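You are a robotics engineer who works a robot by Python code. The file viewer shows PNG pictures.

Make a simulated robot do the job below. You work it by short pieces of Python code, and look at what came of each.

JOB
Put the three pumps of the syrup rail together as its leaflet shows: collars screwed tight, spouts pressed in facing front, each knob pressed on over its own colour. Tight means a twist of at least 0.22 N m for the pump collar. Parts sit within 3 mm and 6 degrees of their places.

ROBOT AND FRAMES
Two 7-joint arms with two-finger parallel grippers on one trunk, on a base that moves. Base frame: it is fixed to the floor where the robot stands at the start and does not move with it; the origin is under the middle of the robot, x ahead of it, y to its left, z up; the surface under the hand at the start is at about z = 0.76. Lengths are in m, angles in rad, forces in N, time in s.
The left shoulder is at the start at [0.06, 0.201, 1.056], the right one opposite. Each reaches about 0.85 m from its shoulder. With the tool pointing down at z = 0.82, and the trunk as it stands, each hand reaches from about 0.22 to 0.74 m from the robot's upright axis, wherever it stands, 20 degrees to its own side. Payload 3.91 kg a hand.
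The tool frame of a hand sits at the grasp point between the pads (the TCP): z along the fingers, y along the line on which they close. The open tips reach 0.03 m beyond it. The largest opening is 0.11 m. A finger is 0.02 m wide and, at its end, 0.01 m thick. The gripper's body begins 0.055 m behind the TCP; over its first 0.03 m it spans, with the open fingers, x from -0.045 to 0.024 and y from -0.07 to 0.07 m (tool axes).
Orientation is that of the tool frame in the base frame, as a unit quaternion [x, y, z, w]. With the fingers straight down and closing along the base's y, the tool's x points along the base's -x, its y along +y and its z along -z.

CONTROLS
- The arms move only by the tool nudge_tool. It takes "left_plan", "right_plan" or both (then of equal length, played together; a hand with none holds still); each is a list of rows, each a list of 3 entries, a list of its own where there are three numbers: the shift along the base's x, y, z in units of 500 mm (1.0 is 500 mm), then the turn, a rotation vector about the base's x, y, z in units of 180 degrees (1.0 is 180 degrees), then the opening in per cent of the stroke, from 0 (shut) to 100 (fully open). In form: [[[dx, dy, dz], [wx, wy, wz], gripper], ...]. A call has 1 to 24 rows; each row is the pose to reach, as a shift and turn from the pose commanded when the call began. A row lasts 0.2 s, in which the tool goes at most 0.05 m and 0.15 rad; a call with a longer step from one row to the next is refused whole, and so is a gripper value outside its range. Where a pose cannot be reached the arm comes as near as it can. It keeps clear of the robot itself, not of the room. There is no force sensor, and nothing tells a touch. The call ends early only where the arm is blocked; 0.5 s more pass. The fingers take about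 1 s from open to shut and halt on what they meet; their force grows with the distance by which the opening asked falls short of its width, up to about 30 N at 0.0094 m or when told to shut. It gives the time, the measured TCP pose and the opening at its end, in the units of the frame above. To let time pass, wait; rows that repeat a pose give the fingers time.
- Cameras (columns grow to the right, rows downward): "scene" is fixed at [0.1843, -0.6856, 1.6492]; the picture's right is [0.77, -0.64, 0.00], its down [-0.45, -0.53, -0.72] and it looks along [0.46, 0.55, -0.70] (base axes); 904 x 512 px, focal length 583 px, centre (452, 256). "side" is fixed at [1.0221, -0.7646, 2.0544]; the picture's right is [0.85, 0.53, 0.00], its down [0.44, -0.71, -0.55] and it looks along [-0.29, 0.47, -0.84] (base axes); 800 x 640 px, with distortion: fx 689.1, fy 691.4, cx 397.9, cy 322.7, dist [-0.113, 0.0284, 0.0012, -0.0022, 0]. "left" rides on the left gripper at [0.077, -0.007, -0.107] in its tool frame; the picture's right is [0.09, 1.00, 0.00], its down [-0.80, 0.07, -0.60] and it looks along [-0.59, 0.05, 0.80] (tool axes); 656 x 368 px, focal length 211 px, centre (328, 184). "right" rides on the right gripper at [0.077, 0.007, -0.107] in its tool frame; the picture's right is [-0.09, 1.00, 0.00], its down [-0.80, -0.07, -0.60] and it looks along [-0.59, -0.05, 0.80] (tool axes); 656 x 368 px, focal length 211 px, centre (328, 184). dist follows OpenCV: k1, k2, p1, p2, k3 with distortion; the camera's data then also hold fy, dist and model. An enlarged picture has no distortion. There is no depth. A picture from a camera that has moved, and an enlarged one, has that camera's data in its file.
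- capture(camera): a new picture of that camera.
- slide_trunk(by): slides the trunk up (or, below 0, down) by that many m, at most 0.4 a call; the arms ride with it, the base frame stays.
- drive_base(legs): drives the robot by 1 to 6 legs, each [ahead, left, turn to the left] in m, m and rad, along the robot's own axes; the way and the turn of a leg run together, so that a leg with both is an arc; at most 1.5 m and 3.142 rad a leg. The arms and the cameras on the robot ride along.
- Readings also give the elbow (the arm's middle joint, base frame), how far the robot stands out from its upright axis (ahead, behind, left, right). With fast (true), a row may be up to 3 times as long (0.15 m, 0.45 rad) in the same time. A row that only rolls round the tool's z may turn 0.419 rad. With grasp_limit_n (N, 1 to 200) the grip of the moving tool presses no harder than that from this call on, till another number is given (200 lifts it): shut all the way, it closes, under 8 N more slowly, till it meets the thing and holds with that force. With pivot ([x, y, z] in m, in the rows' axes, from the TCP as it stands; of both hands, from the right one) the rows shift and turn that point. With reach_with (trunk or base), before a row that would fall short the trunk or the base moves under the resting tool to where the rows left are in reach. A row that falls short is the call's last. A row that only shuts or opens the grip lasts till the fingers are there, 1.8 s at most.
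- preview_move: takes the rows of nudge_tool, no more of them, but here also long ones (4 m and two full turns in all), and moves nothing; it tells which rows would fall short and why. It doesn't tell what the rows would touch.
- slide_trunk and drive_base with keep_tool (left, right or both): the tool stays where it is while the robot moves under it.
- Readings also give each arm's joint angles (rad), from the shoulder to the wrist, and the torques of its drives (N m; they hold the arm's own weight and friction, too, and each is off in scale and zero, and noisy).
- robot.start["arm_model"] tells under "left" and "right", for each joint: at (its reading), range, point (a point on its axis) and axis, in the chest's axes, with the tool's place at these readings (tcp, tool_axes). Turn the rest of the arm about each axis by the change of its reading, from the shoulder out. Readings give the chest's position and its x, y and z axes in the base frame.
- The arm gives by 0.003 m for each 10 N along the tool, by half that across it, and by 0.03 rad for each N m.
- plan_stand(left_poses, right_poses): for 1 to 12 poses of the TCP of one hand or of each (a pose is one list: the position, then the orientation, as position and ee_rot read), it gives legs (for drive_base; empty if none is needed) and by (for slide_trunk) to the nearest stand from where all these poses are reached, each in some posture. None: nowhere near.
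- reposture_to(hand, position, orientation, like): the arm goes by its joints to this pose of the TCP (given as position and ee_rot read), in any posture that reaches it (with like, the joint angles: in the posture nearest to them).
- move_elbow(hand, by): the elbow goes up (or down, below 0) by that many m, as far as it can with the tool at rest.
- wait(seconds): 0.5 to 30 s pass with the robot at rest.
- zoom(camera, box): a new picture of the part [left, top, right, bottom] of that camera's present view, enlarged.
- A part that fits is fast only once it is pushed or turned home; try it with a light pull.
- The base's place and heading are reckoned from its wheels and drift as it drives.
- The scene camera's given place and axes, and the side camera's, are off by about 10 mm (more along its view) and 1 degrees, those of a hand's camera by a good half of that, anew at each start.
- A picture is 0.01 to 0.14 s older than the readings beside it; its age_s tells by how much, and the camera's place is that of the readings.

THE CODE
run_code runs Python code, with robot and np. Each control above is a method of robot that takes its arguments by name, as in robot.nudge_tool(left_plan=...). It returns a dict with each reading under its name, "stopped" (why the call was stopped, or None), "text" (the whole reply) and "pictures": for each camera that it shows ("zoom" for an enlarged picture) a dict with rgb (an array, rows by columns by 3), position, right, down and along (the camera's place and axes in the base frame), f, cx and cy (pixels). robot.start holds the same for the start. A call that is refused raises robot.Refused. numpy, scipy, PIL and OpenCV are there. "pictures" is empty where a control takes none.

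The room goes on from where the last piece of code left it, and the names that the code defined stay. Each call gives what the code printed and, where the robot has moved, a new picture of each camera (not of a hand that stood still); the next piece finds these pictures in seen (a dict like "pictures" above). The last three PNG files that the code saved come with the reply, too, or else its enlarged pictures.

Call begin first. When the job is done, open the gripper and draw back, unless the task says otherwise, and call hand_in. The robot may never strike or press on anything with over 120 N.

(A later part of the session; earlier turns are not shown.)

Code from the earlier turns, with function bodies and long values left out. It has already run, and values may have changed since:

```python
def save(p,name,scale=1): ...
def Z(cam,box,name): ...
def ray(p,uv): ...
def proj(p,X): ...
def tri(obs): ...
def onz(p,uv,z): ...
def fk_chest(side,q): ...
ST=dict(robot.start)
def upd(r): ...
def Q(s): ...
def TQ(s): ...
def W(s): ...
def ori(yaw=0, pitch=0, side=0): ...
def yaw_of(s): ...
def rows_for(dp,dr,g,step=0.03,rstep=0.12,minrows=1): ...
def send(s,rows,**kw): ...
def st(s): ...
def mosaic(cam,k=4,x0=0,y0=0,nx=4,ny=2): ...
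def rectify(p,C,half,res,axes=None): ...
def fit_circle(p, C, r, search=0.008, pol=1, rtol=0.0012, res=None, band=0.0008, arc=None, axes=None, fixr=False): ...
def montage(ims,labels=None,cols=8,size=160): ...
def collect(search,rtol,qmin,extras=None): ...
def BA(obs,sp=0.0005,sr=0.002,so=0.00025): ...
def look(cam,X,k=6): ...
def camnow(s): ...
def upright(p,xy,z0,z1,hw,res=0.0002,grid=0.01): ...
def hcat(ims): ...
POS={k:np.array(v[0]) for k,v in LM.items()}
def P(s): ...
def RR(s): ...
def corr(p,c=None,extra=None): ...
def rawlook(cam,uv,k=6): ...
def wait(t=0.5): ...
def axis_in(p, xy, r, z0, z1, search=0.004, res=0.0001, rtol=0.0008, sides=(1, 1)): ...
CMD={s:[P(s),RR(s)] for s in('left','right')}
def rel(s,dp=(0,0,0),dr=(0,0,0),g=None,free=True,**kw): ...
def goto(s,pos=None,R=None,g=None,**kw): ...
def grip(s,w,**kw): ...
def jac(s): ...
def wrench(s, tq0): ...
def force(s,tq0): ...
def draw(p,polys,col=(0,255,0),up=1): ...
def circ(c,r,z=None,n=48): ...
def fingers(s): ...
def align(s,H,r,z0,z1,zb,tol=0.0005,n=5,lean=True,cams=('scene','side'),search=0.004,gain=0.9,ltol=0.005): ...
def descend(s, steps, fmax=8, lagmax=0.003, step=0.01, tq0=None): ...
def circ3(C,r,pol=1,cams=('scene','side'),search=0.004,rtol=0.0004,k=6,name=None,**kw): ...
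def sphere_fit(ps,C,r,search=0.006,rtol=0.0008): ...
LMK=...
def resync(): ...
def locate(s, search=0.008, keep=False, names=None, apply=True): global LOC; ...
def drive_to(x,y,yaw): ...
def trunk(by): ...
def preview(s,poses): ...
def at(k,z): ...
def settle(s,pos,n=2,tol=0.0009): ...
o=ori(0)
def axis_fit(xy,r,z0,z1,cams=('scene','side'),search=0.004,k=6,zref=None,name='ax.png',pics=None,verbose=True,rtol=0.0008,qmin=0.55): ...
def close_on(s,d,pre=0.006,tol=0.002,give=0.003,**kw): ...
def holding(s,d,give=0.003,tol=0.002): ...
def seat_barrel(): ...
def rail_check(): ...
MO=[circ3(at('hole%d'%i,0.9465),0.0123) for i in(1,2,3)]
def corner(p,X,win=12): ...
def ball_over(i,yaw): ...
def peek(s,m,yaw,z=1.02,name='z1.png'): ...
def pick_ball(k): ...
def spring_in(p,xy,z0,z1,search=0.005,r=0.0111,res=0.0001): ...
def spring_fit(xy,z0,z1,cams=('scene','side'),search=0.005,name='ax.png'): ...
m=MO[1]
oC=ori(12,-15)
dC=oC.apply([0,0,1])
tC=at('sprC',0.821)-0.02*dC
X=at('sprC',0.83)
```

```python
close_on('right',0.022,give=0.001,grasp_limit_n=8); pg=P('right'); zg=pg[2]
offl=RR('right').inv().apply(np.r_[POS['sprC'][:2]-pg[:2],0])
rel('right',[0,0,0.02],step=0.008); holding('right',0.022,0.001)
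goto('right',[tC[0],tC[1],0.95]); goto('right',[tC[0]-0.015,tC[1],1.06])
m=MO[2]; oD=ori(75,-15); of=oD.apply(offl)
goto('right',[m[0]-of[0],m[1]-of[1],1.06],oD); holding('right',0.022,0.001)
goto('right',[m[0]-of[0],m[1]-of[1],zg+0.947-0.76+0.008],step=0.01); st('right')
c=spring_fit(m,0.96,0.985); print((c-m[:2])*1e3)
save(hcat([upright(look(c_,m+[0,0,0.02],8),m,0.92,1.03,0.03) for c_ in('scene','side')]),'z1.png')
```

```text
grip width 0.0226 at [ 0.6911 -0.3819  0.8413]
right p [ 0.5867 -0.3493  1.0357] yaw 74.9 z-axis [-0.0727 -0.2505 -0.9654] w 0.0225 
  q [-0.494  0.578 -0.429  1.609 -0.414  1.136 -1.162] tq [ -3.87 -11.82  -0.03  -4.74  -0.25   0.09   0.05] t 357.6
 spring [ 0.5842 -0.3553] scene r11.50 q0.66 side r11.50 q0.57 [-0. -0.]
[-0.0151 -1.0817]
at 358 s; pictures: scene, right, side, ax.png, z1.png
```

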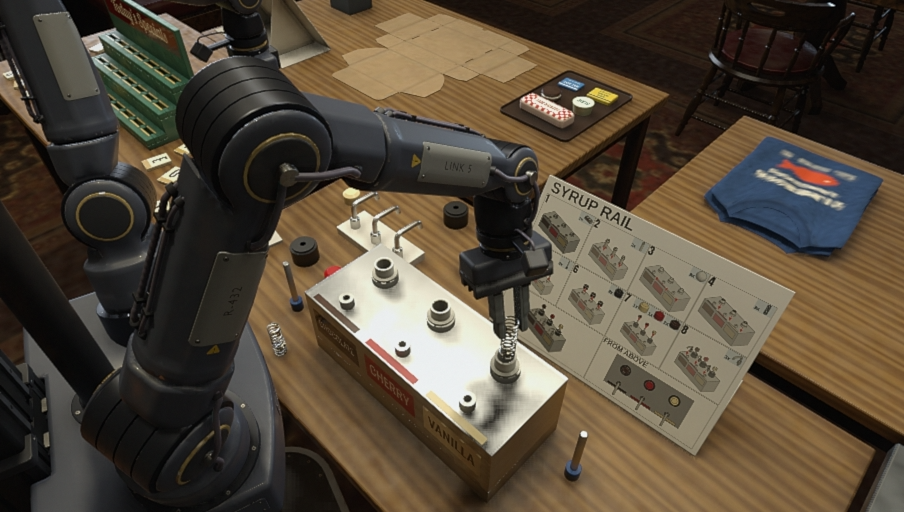

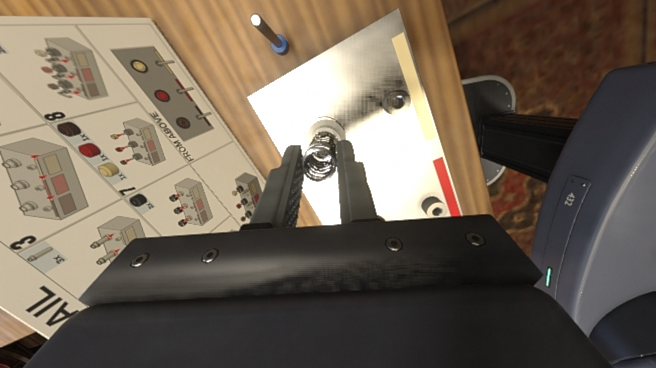

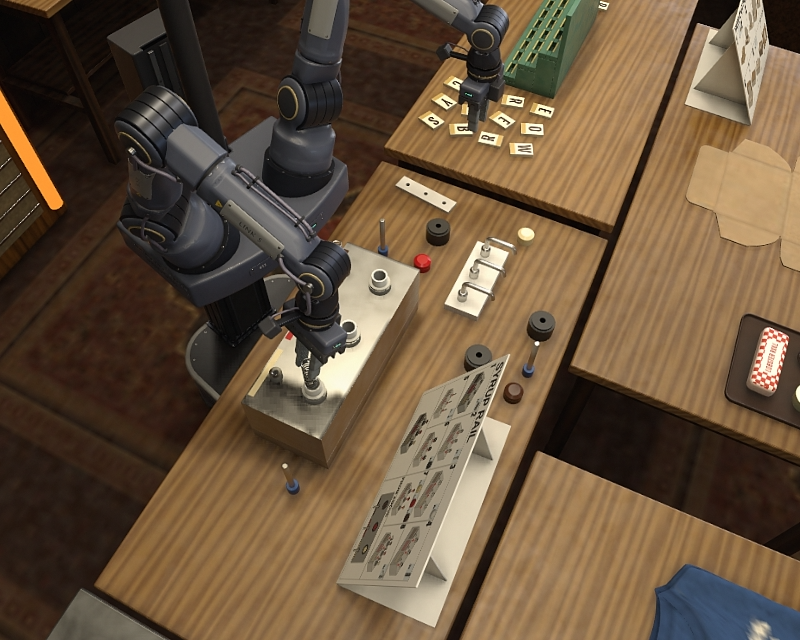

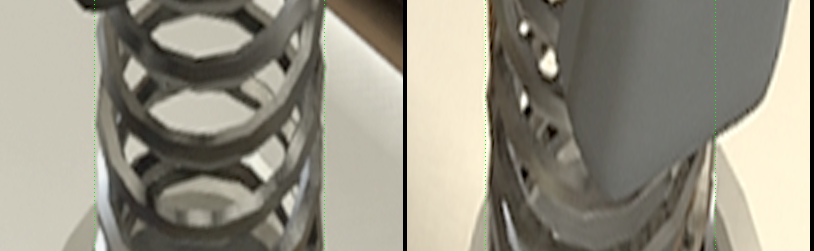

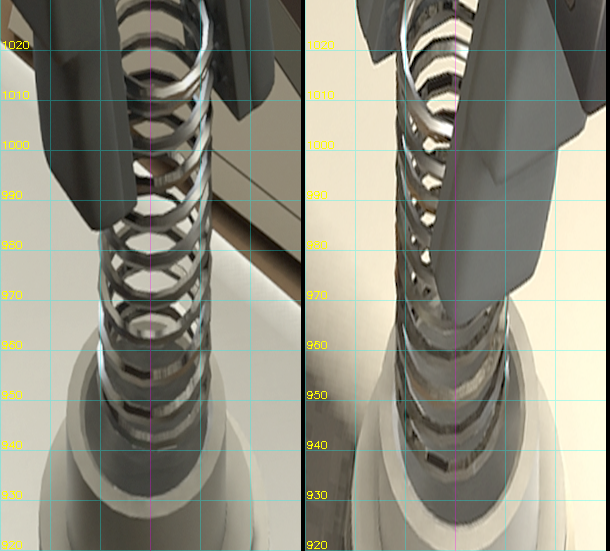

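```python
def neck(i):
    c,_=axis_fit(MO[i],0.016,0.931,0.944,search=0.003,k=8,name='z3.png',qmin=0.45); MO[i][:2]=c; LMK['mouth%d'%(i+1)]=(MO[i].copy(),0.0123,1); return MO[i]
def align_spring(s,m,n=4,tol=0.0006):
    for i in range(n):
        c=spring_fit(m,0.96,0.98); e=m[:2]-c; print('   off',np.round(-e*1e3,2))
        if np.linalg.norm(e)<tol: return True
        if np.linalg.norm(e)>0.004 or i==n-1: return np.linalg.norm(e)<0.001
        rel(s,np.r_[0.9*e,0],free=False)
m=neck(2)
assert align_spring('right',m)
assert descend('right',[0.006,0.004,0.004,0.01,0.015,CMD['right'][0][2]-0.039-0.982],fmax=7,lagmax=0.0025)
save(look('scene',m,10),'z2.png')
grip('right',0.032,hold=2); wait(0.5); rel('right',[0,0,0.05])
im=peek('right',MO[2],30)
```

```text
axis [ 0.5841 -0.3532] lean [-0.  0.] scene r15.90 q0.91 side r15.99 q0.81 
 spring [ 0.5843 -0.3553] scene r11.50 q0.70 side r11.50 q0.55 [0. 0.]
   off [ 0.12 -2.17]
 spring [ 0.5837 -0.3538] scene r11.50 q0.67 side r11.50 q0.55 [0. 0.]
   off [-0.45 -0.67]
 spring [ 0.5848 -0.3534] scene r11.50 q0.66 side r11.50 q0.59 [0. 0.]
   off [ 0.66 -0.21]
 spring [ 0.5843 -0.353 ] scene r11.50 q0.65 side r11.50 q0.71 [0. 0.]
   off [0.15 0.13]
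  z 1.0316 cmd 1.0302 lag [-1.4  0.5  1.4] dF [ 1.8 -0.1 -1.2] w 0.0225
  z 1.0259 cmd 1.0262 lag [ 0.4  0.9 -0.3] dF [0.  0.3 0.6] w 0.0225
  z 1.0221 cmd 1.0222 lag [ 0.6  1.9 -0.1] dF [ 0.9 -0.  -0.9] w 0.0225
  z 1.0121 cmd 1.0122 lag [-1.8  0.2 -0.1] dF [-0.4  1.  -0.3] w 0.0225
  z 0.9966 cmd 0.9972 lag [-0.2  0.8 -0.6] dF [ 0.9 -0.8  0.1] w 0.0225
  z 0.9816 cmd 0.9820 lag [-0.2  0.9 -0.4] dF [-0.3 -0.6  1. ] w 0.0225
at 367 s; pictures: scene, right, side, ax.png, z2.png, z1.png
```

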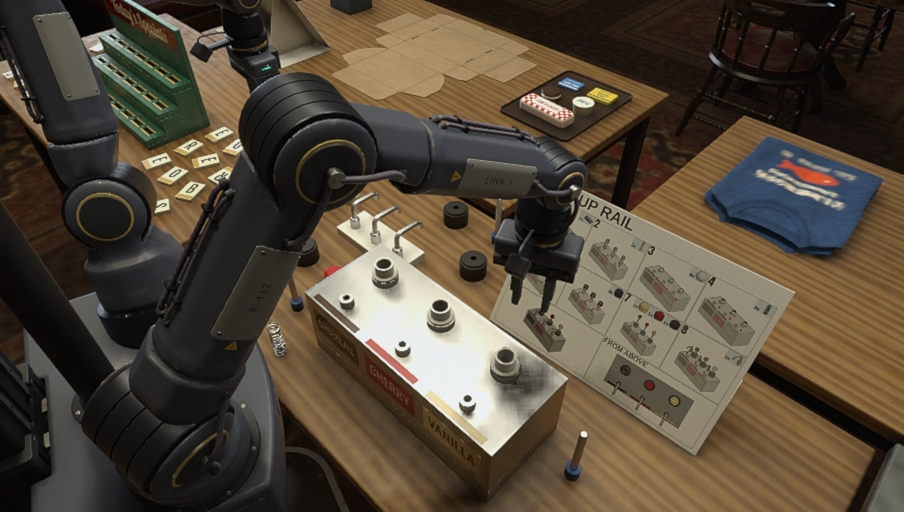

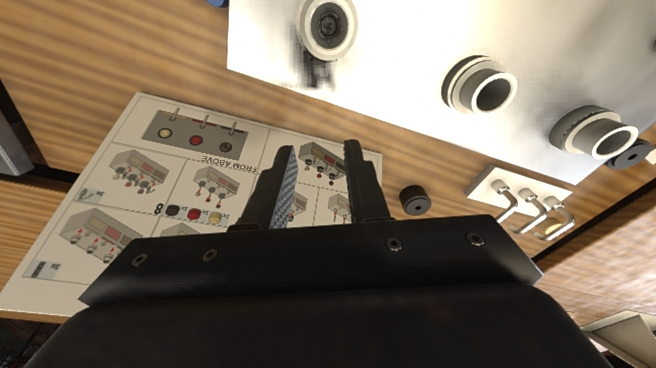

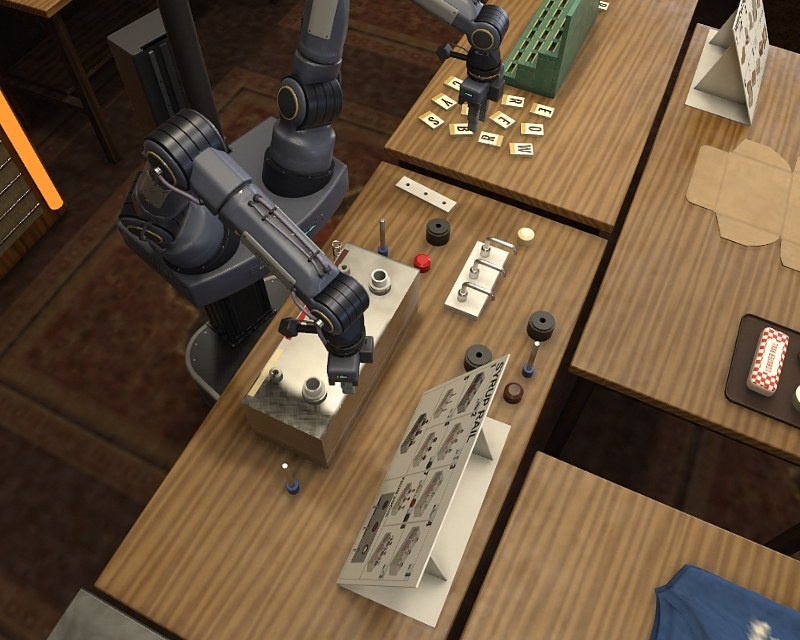

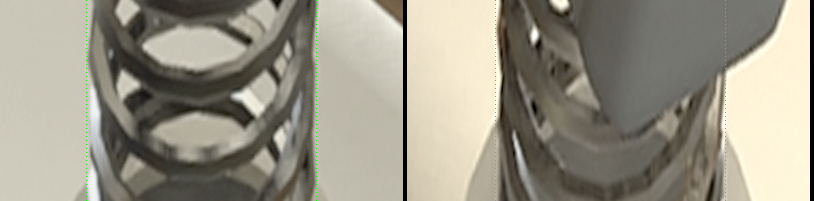

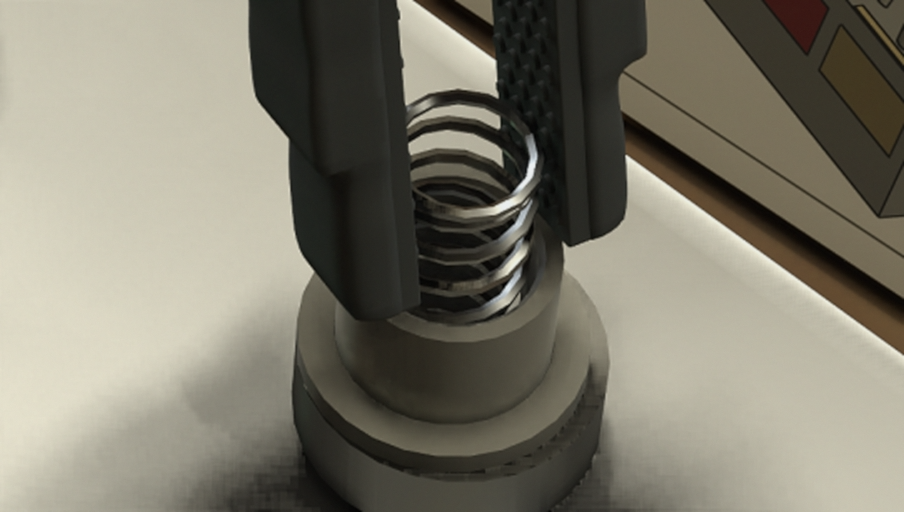

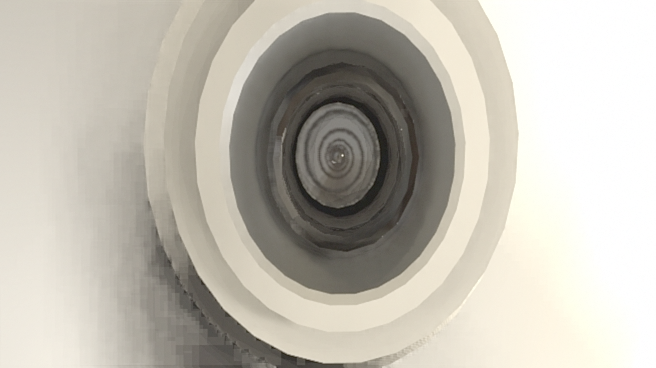

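```python
goto('right',[0.60,-0.36,1.09],ori(0)); goto('right',[0.42,-0.5,1.09],ori(-30)); goto('right',[0.26,-0.577,1.09],ori(-55))
goto('left',[0.62,0.12,1.08],ori(-10))
for i in(1,2,3): LMK.pop('mouth%d'%i)
drive_to(0.04,-0.03,-10)
locate('left'); 
goto('left',[0.52,-0.05,1.06],ori(-30)); locate('left',0.003,keep=True)
goto('left',[0.45,0.03,1.03],ori(0)); locate('left',0.003,keep=True)
POS['sprA'][:2]=spring_fit(POS['sprA'],0.805,0.828,name='z3.png')
print(preview('left',[(at('sprA',1.0),o),(at('sprA',0.842),o),(at('sprA',1.06),o),(at('hole1',1.06),o),(at('hole1',0.98),o)]))
```

```text
base [0.0406, -0.0323, -0.18] chest [0.0409, -0.034, 1.0944] [0.482, 0.287, 0.333, 0.556]
locate ['sock1', 'colA', 'red', 'plA'] shift mm [ 0.4  -1.47] turn mrad -2.04 res [0.02 0.02 0.09 0.05] view [ 0.  -0.  -0.2 -0.1  0.3 -0. ]
locate ['sock1', 'sock2', 'colA', 'red'] shift mm [-0.09  0.16] turn mrad -0.39 res [0.03 0.03 0.08 0.03] view [-0.   0.1  0.6  1.3  0.  -0.3]
locate ['sock1', 'sock2', 'colA', 'red', 'plA'] shift mm [0.02 0.21] turn mrad 0.20 res [0.1  0.05 0.09 0.05 0.24] view [0.  0.3 0.  0.  0.4 0.5]
 spring [0.3755 0.0117] scene r11.40 q0.55 side r11.50 q0.51 [0. 0.]
every row is in reach
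True
at 380 s; pictures: scene, right, left, side, z3.png
```

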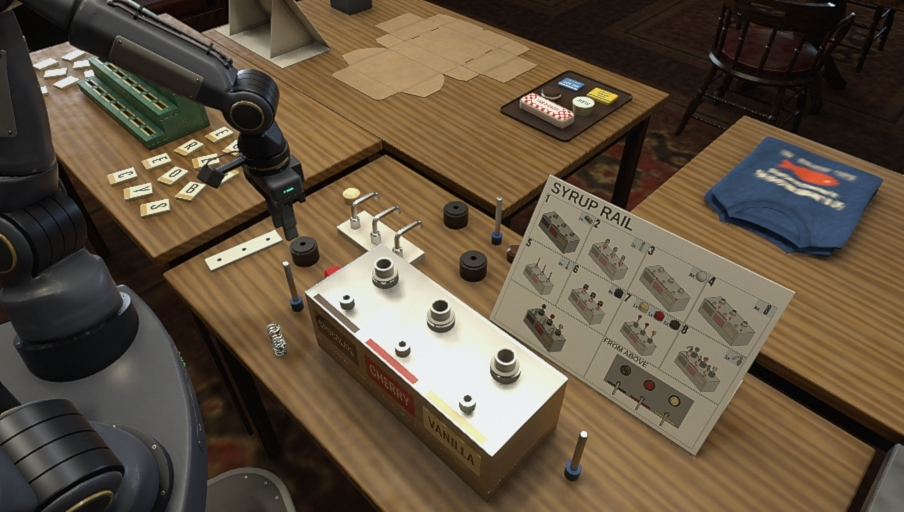

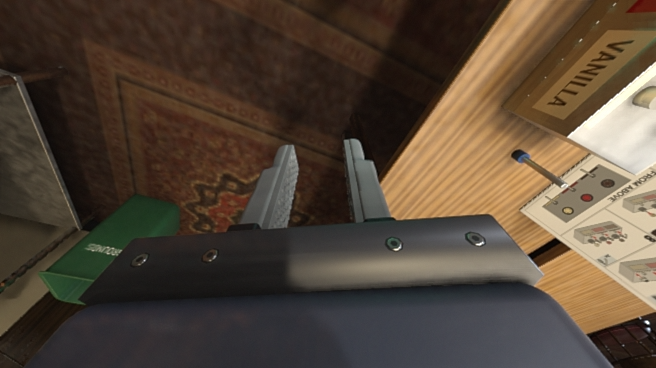

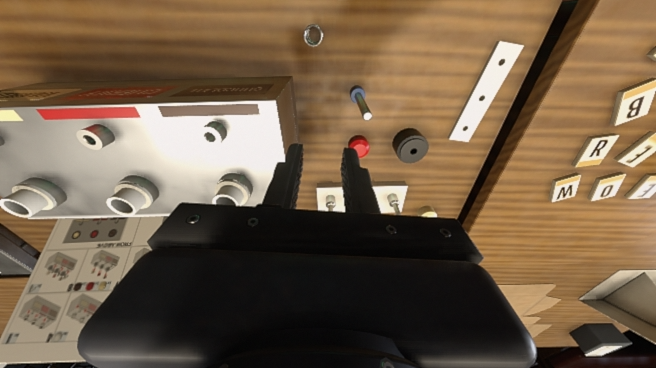

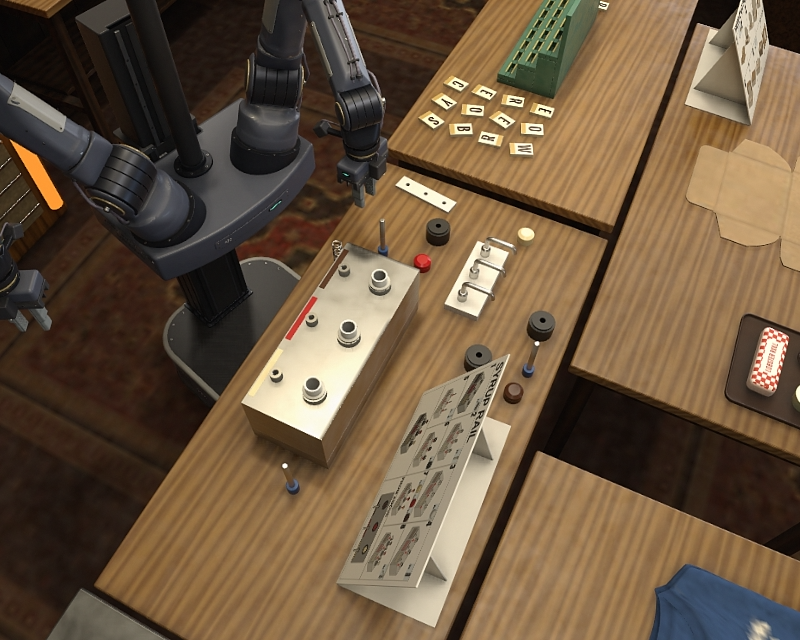

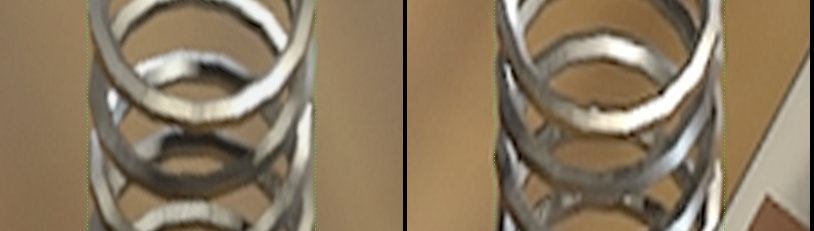

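```python
o4=ori(8)
m=neck(0)
goto('left',at('sprA',1.0),o4,g=40); goto('left',at('sprA',0.90)); settle('left',at('sprA',0.90))
assert descend('left',[0.015,0.015,0.01,0.01,CMD['left'][0][2]-0.05-0.842]); settle('left',at('sprA',0.842)); st('left')
close_on('left',0.022,give=0.001,grasp_limit_n=8); zg=P('left')[2]
rel('left',[0,0,0.02],step=0.008); holding('left',0.022,0.001)
goto('left',at('sprA',1.06)); goto('left',[m[0],m[1],1.06],ori(-25)); holding('left',0.022,0.001)
goto('left',[m[0],m[1],zg+0.947-0.76+0.008],step=0.01); st('left')
assert align_spring('left',m)
save(hcat([upright(look(c_,m+[0,0,0.02],8),m,0.92,1.03,0.03) for c_ in('scene','side')]),'z1.png')
```

```text
axis [ 0.5564 -0.0855] lean [-0.  0.] scene r15.90 q0.91 side r15.85 q0.69 
  z 0.8851 cmd 0.8845 lag [-0.5  1.1  0.6] dF [-0.2  1.5  3.2] w 0.0436
  z 0.8687 cmd 0.8695 lag [-1.   0.3 -0.8] dF [-1.3  2.9  8.4] w 0.0436
Traceback (most recent call last):
  File "code48", line 5, in <module>
    assert descend('left',[0.015,0.015,0.01,0.01,CMD['left'][0][2]-0.05-0.842]); settle('left',at('sprA',0.842)); st('left')
           ~~~~~~~^^^^^^^^^^^^^^^^^^^^^^^^^^^^^^^^^^^^^^^^^^^^^^^^^^^^^^^^^^^^^
AssertionError
at 385 s; pictures: scene, left, side, z3.png
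```

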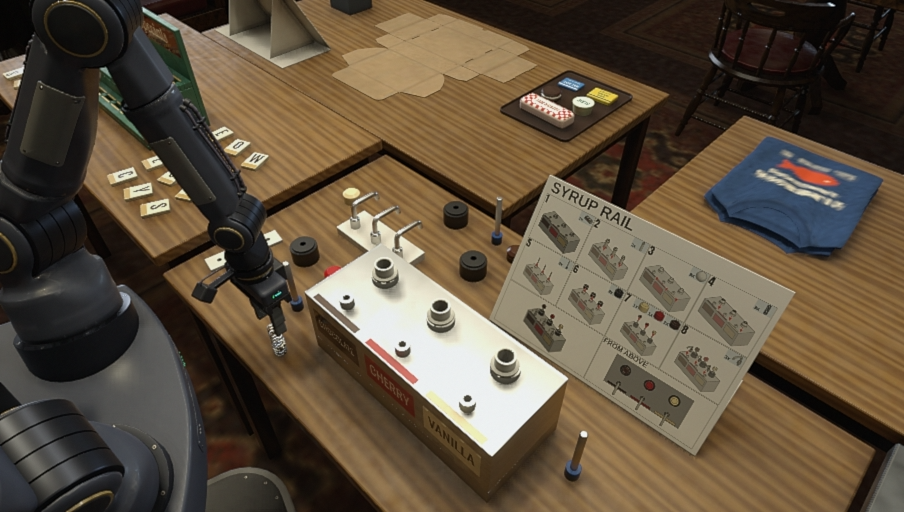

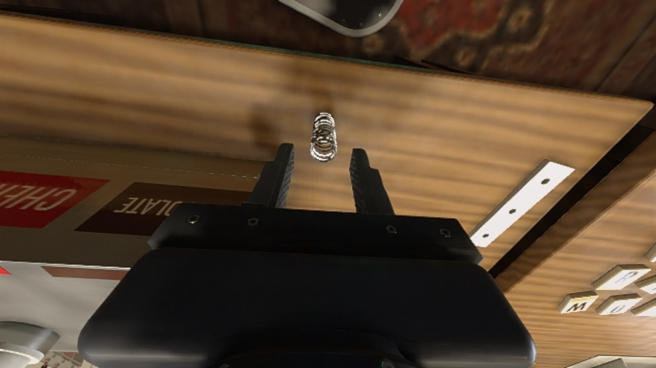

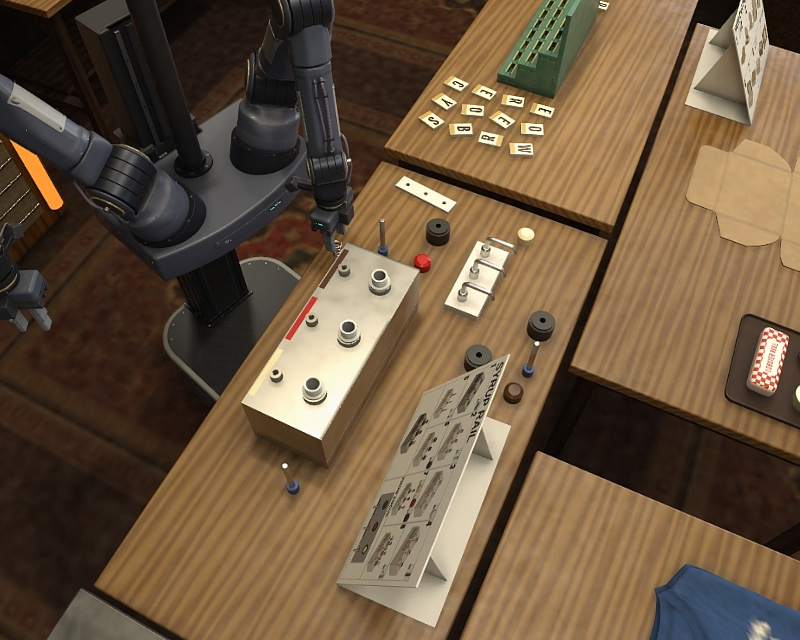

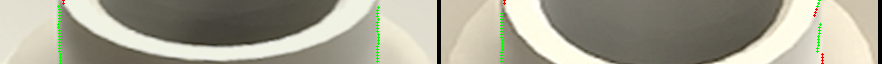

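```python
def descend(s,steps,fmax=8,lagmax=0.003,step=0.01,tq0=None):
    prev=TQ(s) if tq0 is None else tq0
    for i,d in enumerate(steps):
        rel(s,[0,0,-d],step=step,free=False)
        F=force(s,prev); lag=P(s)-CMD[s][0]
        print('  z %.4f cmd %.4f lag'%(P(s)[2],CMD[s][0][2]),np.round(lag*1e3,1),'dF',np.round(F,1),'w',W(s))
        if d>0.008 and lag[2]<0.0012 and tq0 is None: prev=TQ(s)
        if lag[2]>lagmax or (F[2]<-fmax and lag[2]>0.0008) or ST['stopped']: return False
    return True
assert descend('left',[0.01,0.01,CMD['left'][0][2]-0.02-0.842]); settle('left',at('sprA',0.842)); st('left')
close_on('left',0.022,give=0.001,grasp_limit_n=8); zg=P('left')[2]
rel('left',[0,0,0.02],step=0.008); holding('left',0.022,0.001)
goto('left',at('sprA',1.06)); goto('left',[m[0],m[1],1.06],ori(-25)); holding('left',0.022,0.001)
goto('left',[m[0],m[1],zg+0.947-0.76+0.008],step=0.01); st('left')
assert align_spring('left',m)
save(hcat([upright(look(c_,m+[0,0,0.02],8),m,0.92,1.03,0.03) for c_ in('scene','side')]),'z1.png')
```

```text
z 0.8598 cmd 0.8595 lag [-0.3  0.4  0.3] dF [-0.3  1.2 -2.4] w 0.0436
  z 0.8493 cmd 0.8495 lag [-0.8  0.3 -0.2] dF [-0.7 -1.1  4.3] w 0.0436
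  z 0.8430 cmd 0.8420 lag [-1.   1.6  1. ] dF [-0.6  0.5  2.7] w 0.0436
left p [0.3761 0.0113 0.8423] yaw 7.9 z-axis [ 0.0039  0.0023 -1.    ] w 0.0436 
  q [-0.62   0.857 -0.377  2.241 -0.243  0.206  0.904] tq [ -3.52 -11.05  -0.28  -1.89  -0.04   0.1   -0.06] t 388.2
grip width 0.0223 at [0.3766 0.0111 0.8425]
left p [ 0.5561 -0.085   1.0391] yaw -24.9 z-axis [-0.0048 -0.003  -1.    ] w 0.0223 
  q [-0.574  0.771 -0.262  1.354 -0.152  1.168  0.185] tq [ -4.68 -14.63   0.51  -6.5   -0.01   0.    -0.07] t 397.2
 spring [ 0.5566 -0.0853] scene r11.50 q0.81 side r11.00 q0.36 [0. 0.]
   off [0.23 0.2 ]
at 397 s; pictures: scene, left, side, ax.png, z1.png
```

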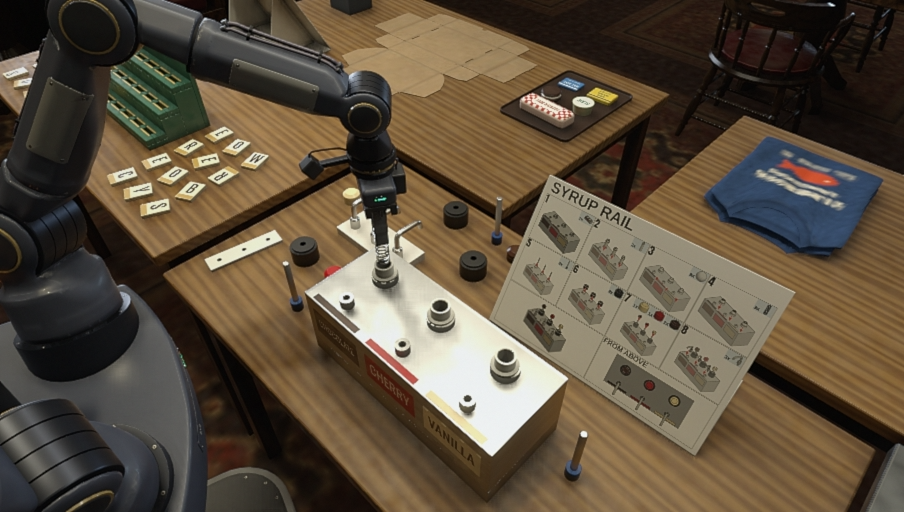

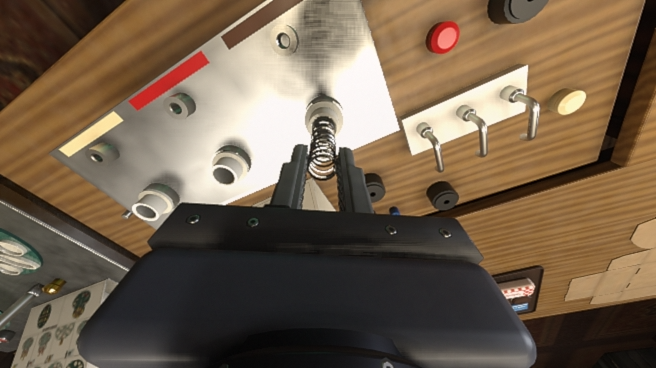

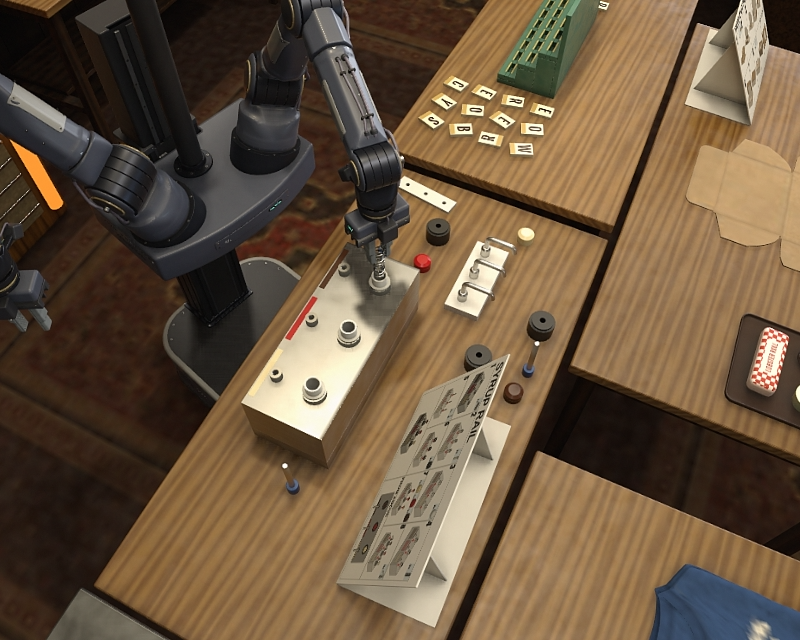

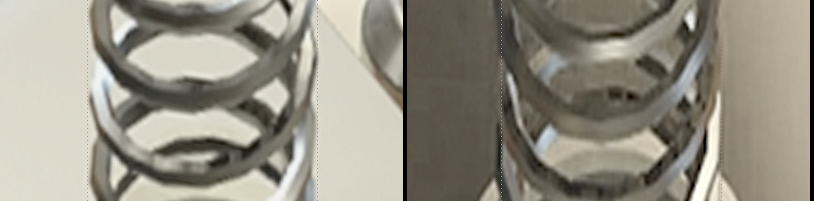

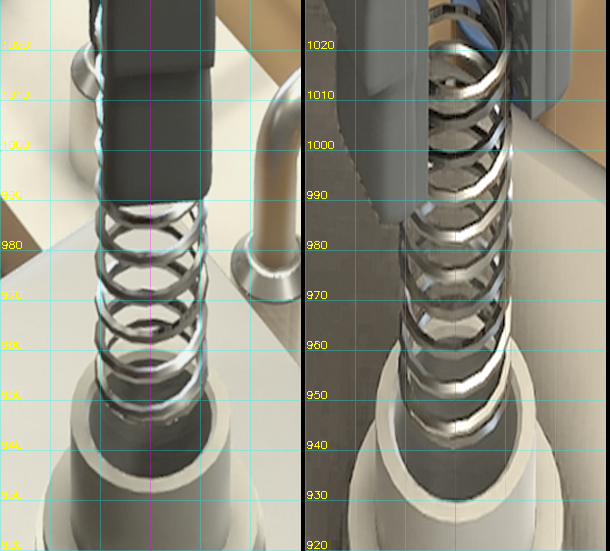

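```python
assert descend('left',[0.006,0.004,0.004,0.01,0.015,CMD['left'][0][2]-0.039-0.980],fmax=7,lagmax=0.0025)
grip('left',0.030,hold=2); wait(0.5); rel('left',[0,0,0.04])
im=peek('left',MO[0],0,name='z2.png')
def pick_plunger(s,k,R,measure=True):
    if measure:
        c,sl=axis_fit(POS[k],0.006,0.83,0.87,search=0.003,k=8,name=None); print('  vs stored',(c-POS[k][:2])*1e3); POS[k][:2]=c
    goto(s,at(k,1.02),R,g=32); goto(s,at(k,0.93)); settle(s,at(k,0.93))
    assert descend(s,[0.02,CMD[s][0][2]-0.02-0.888]); settle(s,at(k,0.888)); st(s)
    close_on(s,0.012,give=0.0015,grasp_limit_n=18); zg=P(s)[2]
    rel(s,[0,0,0.02],step=0.008); holding(s,0.012,0.0015)
    return zg
def plunger_over(s,i,zg,R):
    m=MO[i]
    goto(s,[m[0],m[1],1.11],R); holding(s,0.012,0.0015)
    goto(s,[m[0],m[1],zg+0.947-0.76+0.008],step=0.01); st(s)
    ok=align(s,m,0.006,0.995,1.03,0.955,search=0.004,ltol=0.012,tol=0.0005)
    c,_=axis_fit(m,0.0118,0.962,0.975,search=0.003,k=8,name='z3.png',qmin=0.4); print('piston off',(c-m[:2])*1e3)
    save(hcat([upright(look(c_,m+[0,0,0.02],8),m,0.92,1.03,0.03) for c_ in('scene','side')]),'z1.png')
    return ok
goto('left',[0.50,0.08,1.03],o)
m=neck(0); LMK.pop('plA')
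zg=pick_plunger('left','plA',o)
goto('left',at('plA',1.11))
print(plunger_over('left',0,zg,ori(-25)))
```

```text
z 1.0318 cmd 1.0317 lag [-0.1  0.5  0.1] dF [-0.4 -1.4 -0.8] w 0.0223
  z 1.0274 cmd 1.0277 lag [-0.6  0.7 -0.3] dF [-1.7 -0.1  0.9] w 0.0223
  z 1.0237 cmd 1.0237 lag [-0.4  1.1 -0. ] dF [ 0.8 -2.4 -1.4] w 0.0223
  z 1.0136 cmd 1.0137 lag [-0.5  0.5 -0.1] dF [-2.3  0.6  1.3] w 0.0223
  z 0.9997 cmd 0.9987 lag [-0.5  0.2  1. ] dF [ 1.9 -2.  -1.8] w 0.0223
  z 0.9797 cmd 0.9800 lag [ 0.6  0.1 -0.3] dF [-2.6  2.8  3.3] w 0.0223
 axis [ 0.5563 -0.0856] lean [-0.  0.] scene r15.92 q0.91 side r15.78 q0.75 
 axis [0.4517 0.0863] lean [-0.      0.0031] scene r5.93 q0.96 side r5.94 q0.89 
  vs stored [-0.0779 -0.4057]
  z 0.9096 cmd 0.9099 lag [-0.8  1.  -0.3] dF [ 0.4 -0.1 -0.6] w 0.0352
  z 0.8876 cmd 0.8880 lag [ 0.2 -0.4 -0.4] dF [-3.   0.6  4.1] w 0.0352
left p [0.4516 0.0859 0.888 ] yaw 0.1 z-axis [ 0.  0. -1.] w 0.0352 
  q [-0.391  0.651 -0.436  2.101 -0.208  0.456  0.398] tq [ -3.7  -10.56   0.28  -3.49  -0.02   0.1   -0.07] t 413.3
grip width 0.011 at [0.4513 0.0856 0.8897]
left p [ 0.5561 -0.0851  1.0839] yaw -25.1 z-axis [-0.0024 -0.0015 -1.    ] w 0.0109 
  q [-0.616  0.731 -0.293  1.271 -0.131  1.297  0.168] tq [ -4.55 -13.56   0.56  -7.08   0.09   0.13  -0.07] t 422.1
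 axis [ 0.5572 -0.0861] lean [ 0.0004 -0.0016] scene r5.89 q1.00 side r5.87 q0.79 
   off mm [ 0.93 -0.47]
 axis [ 0.5568 -0.0861] lean [0.0039 0.0034] scene r5.87 q1.00 side r5.96 q0.82 
   off mm [ 0.45 -0.5 ]
 axis [ 0.5557 -0.0866] lean [0.0091 0.0115] scene r5.88 q1.00 side r6.05 q0.89 
   off mm [-0.58 -1.01]
 axis [ 0.5561 -0.0849] lean [0.0023 0.0007] scene r5.87 q1.00 side r5.99 q0.78 
   off mm [-0.25  0.68]
 axis [ 0.557  -0.0853] lean [0.0044 0.0057] scene r5.86 q1.00 side r5.98 q0.85 
   off mm [0.71 0.25]
 axis [ 0.5571 -0.0851] lean [ 0. -0.] scene r11.90 q1.00 side r11.82 q0.81 
piston off [0.7719 0.4869]
False
at 424 s; pictures: scene, left, side, ax.png, z3.png, z1.png
```

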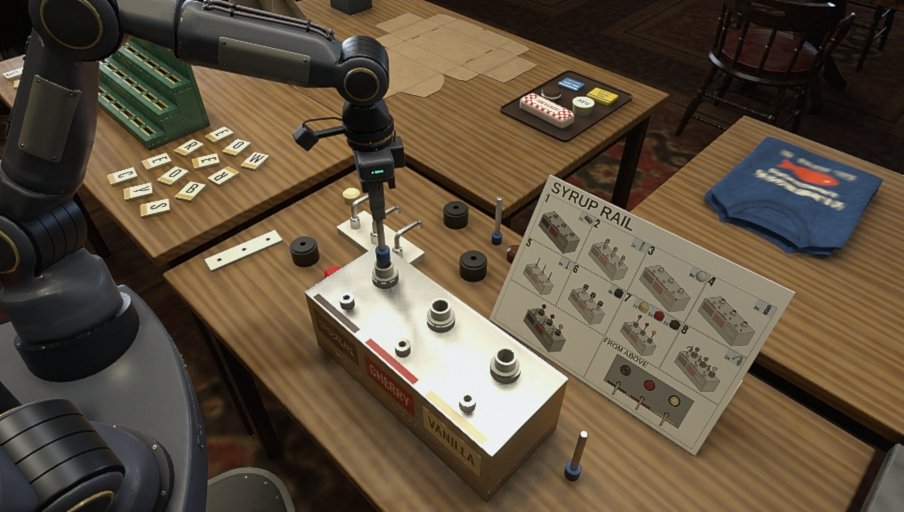

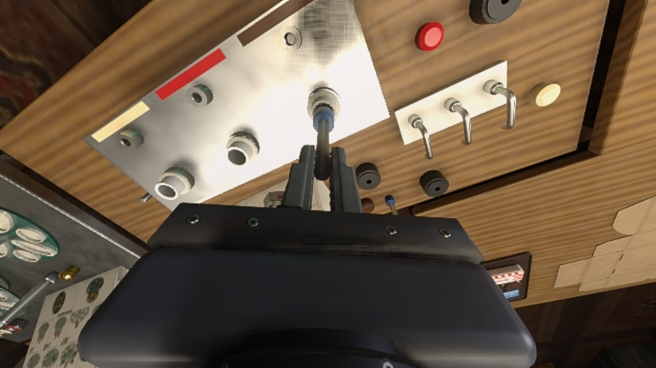

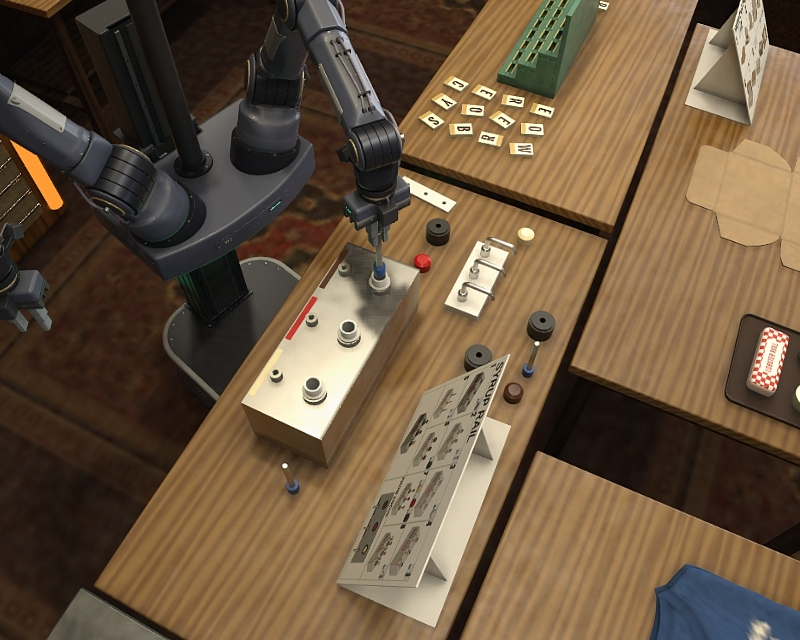

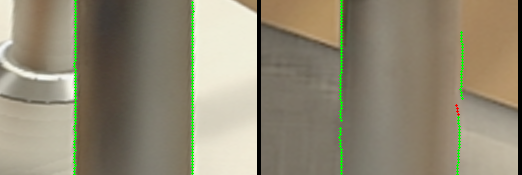

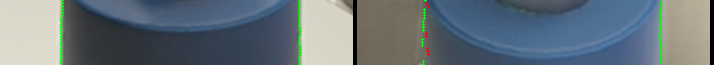

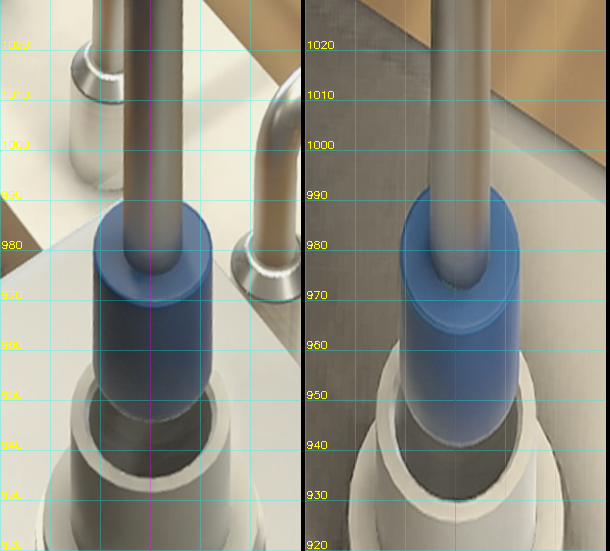

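```python
rel('left',[-0.0004,-0.0002,0],free=False)
assert descend('left',[0.006,0.003,0.003,0.004,0.01,0.01,0.009],fmax=6,lagmax=0.0025)
print('piston bottom about',P('left')[2]-(zg-0.76))
grip('left',0.030,hold=2); wait(0.5); rel('left',[0,0,0.06]); goto('left',[0.52,0.05,1.10],o)
save(hcat([upright(look(c_,m+[0,0,0.04],8),m,0.92,1.05,0.03) for c_ in('scene','side')]),'z1.png')
```

```text
z 1.0786 cmd 1.0786 lag [1.4 0.1 0. ] dF [-0.4 -0.3  0.1] w 0.0109
  z 1.0770 cmd 1.0756 lag [ 1.8 -0.1  1.4] dF [ 3.7 -1.8 -2.3] w 0.0109
  z 1.0734 cmd 1.0726 lag [-0.8 -0.7  0.8] dF [-0.9  0.4  0.2] w 0.0109
  z 1.0695 cmd 1.0686 lag [-0.5 -0.8  0.9] dF [-1.2  0.1  0.5] w 0.0109
  z 1.0571 cmd 1.0586 lag [ 1.2 -0.6 -1.5] dF [ 1.  -2.1 -1.6] w 0.0109
  z 1.0486 cmd 1.0486 lag [ 0.5 -1.3  0. ] dF [0.8 1.3 0.2] w 0.0109
  z 1.0386 cmd 1.0396 lag [ 1.3 -0.9 -1. ] dF [-3.5  1.3  2.9] w 0.0109
piston bottom about 0.9088999999999999
at 433 s; pictures: scene, left, side, z1.png
```

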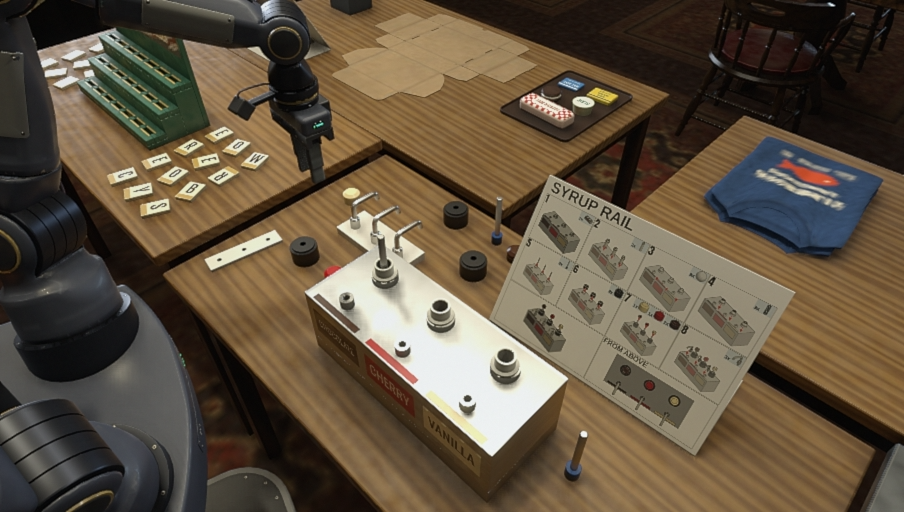

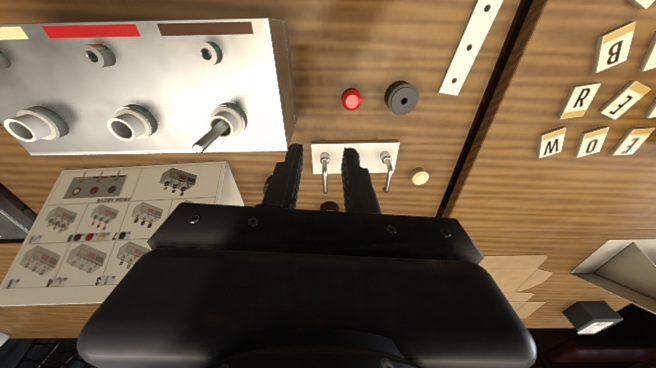

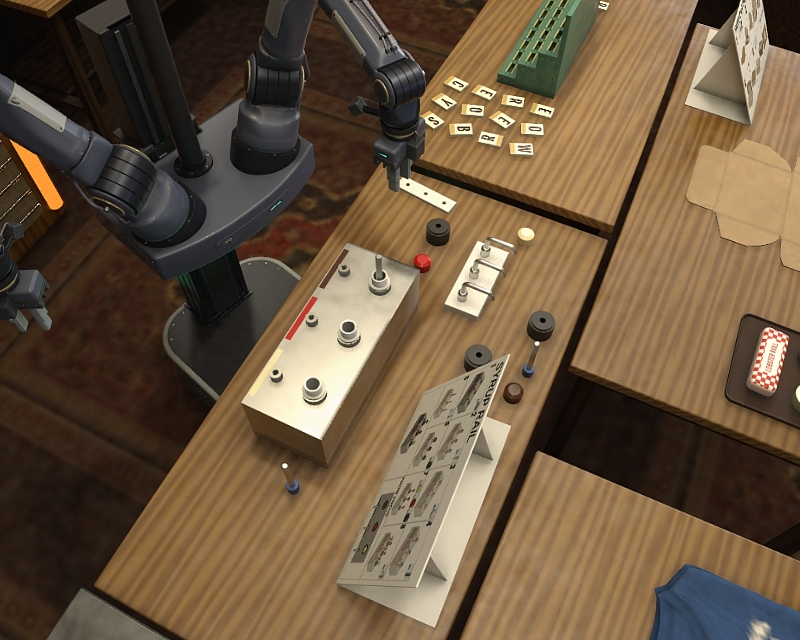

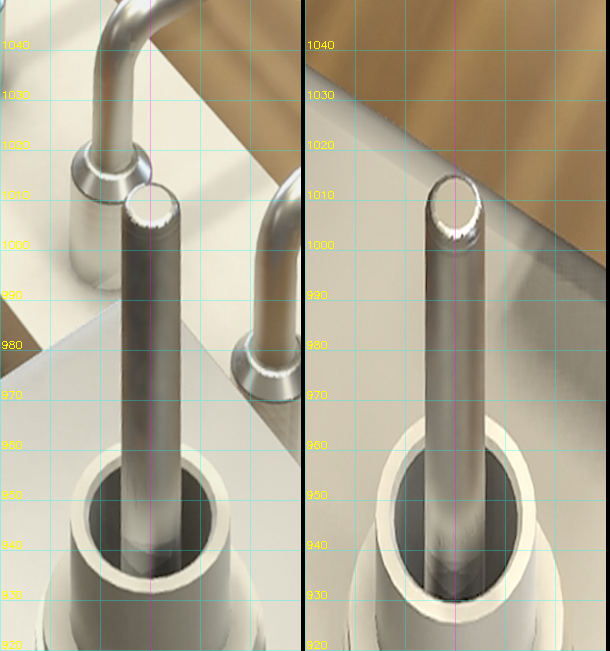

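```python
goto('left',[0.46,0.20,1.12],ori(-10))
drive_to(0.215,-0.08,-10); st('left'); st('right')
locate('left'); 
goto('left',[0.72,0.05,1.10],ori(-60)); locate('left',0.003,keep=True)
goto('left',[0.78,0.05,1.08],ori(0)); locate('left',0.003,keep=True)
print(preview('left',[(at('plB',1.02),o),(at('plB',0.888),o),(at('plB',1.06),o),([0.75,-0.05,1.12],o),(at('hole2',1.12),ori(-25)),(at('hole2',1.02),ori(-25))]))
print(preview('right',[(at('plC',1.09),o),(at('plC',0.888),o),(at('plC',1.11),o),(at('hole3',1.11),ori(60)),(at('hole3',1.02),ori(60))]))
```

```text
base [0.2159, -0.0782, -0.185] chest [0.2182, -0.0834, 1.0935] [0.42, 0.287, 0.37, 0.556]
left p [0.6395 0.1492 1.1204] yaw -10.1 z-axis [-0.0002 -0.002  -1.    ] w 0.0299 
  q [-0.452  0.045 -0.524  1.806 -0.337  1.285  0.024] tq [-2.3  -3.68  1.55 -6.6   0.01  0.06 -0.02] t 437.4
right p [ 0.3278 -0.6083  1.0908] yaw -55.2 z-axis [-0.0036 -0.0026 -1.    ] w 0.0322 
  q [-0.328 -0.38  -0.96   1.871 -0.614  1.316  0.264] tq [ 0.37  3.17  3.1  -4.48  0.06  0.09 -0.01] t 437.4
locate ['colA', 'colB', 'colC', 'red', 'mouth1'] shift mm [-0.85  0.81] turn mrad 0.66 res [0.07 0.06 0.13 0.09 0.15] view [-0.   0.   0.6  0.2  1.6  0. ]
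locate ['colB', 'colC', 'mouth1'] shift mm [0.25 0.03] turn mrad 0.23 res [0.11 0.07 0.09] view [ 0.1  0.   1.3  0.2 -0.4  0.1]
locate ['colB', 'colC'] shift mm [0.16 0.03] turn mrad 0.31 res [0.1  0.08] view [ 0.1  0.1  0.2  0.1 -0.3  0.4]
every row is in reach
True
every row is in reach
True
at 442 s; pictures: scene, right, left, side, 918_zoom.png, 920_zoom.png, 921_zoom.png
```

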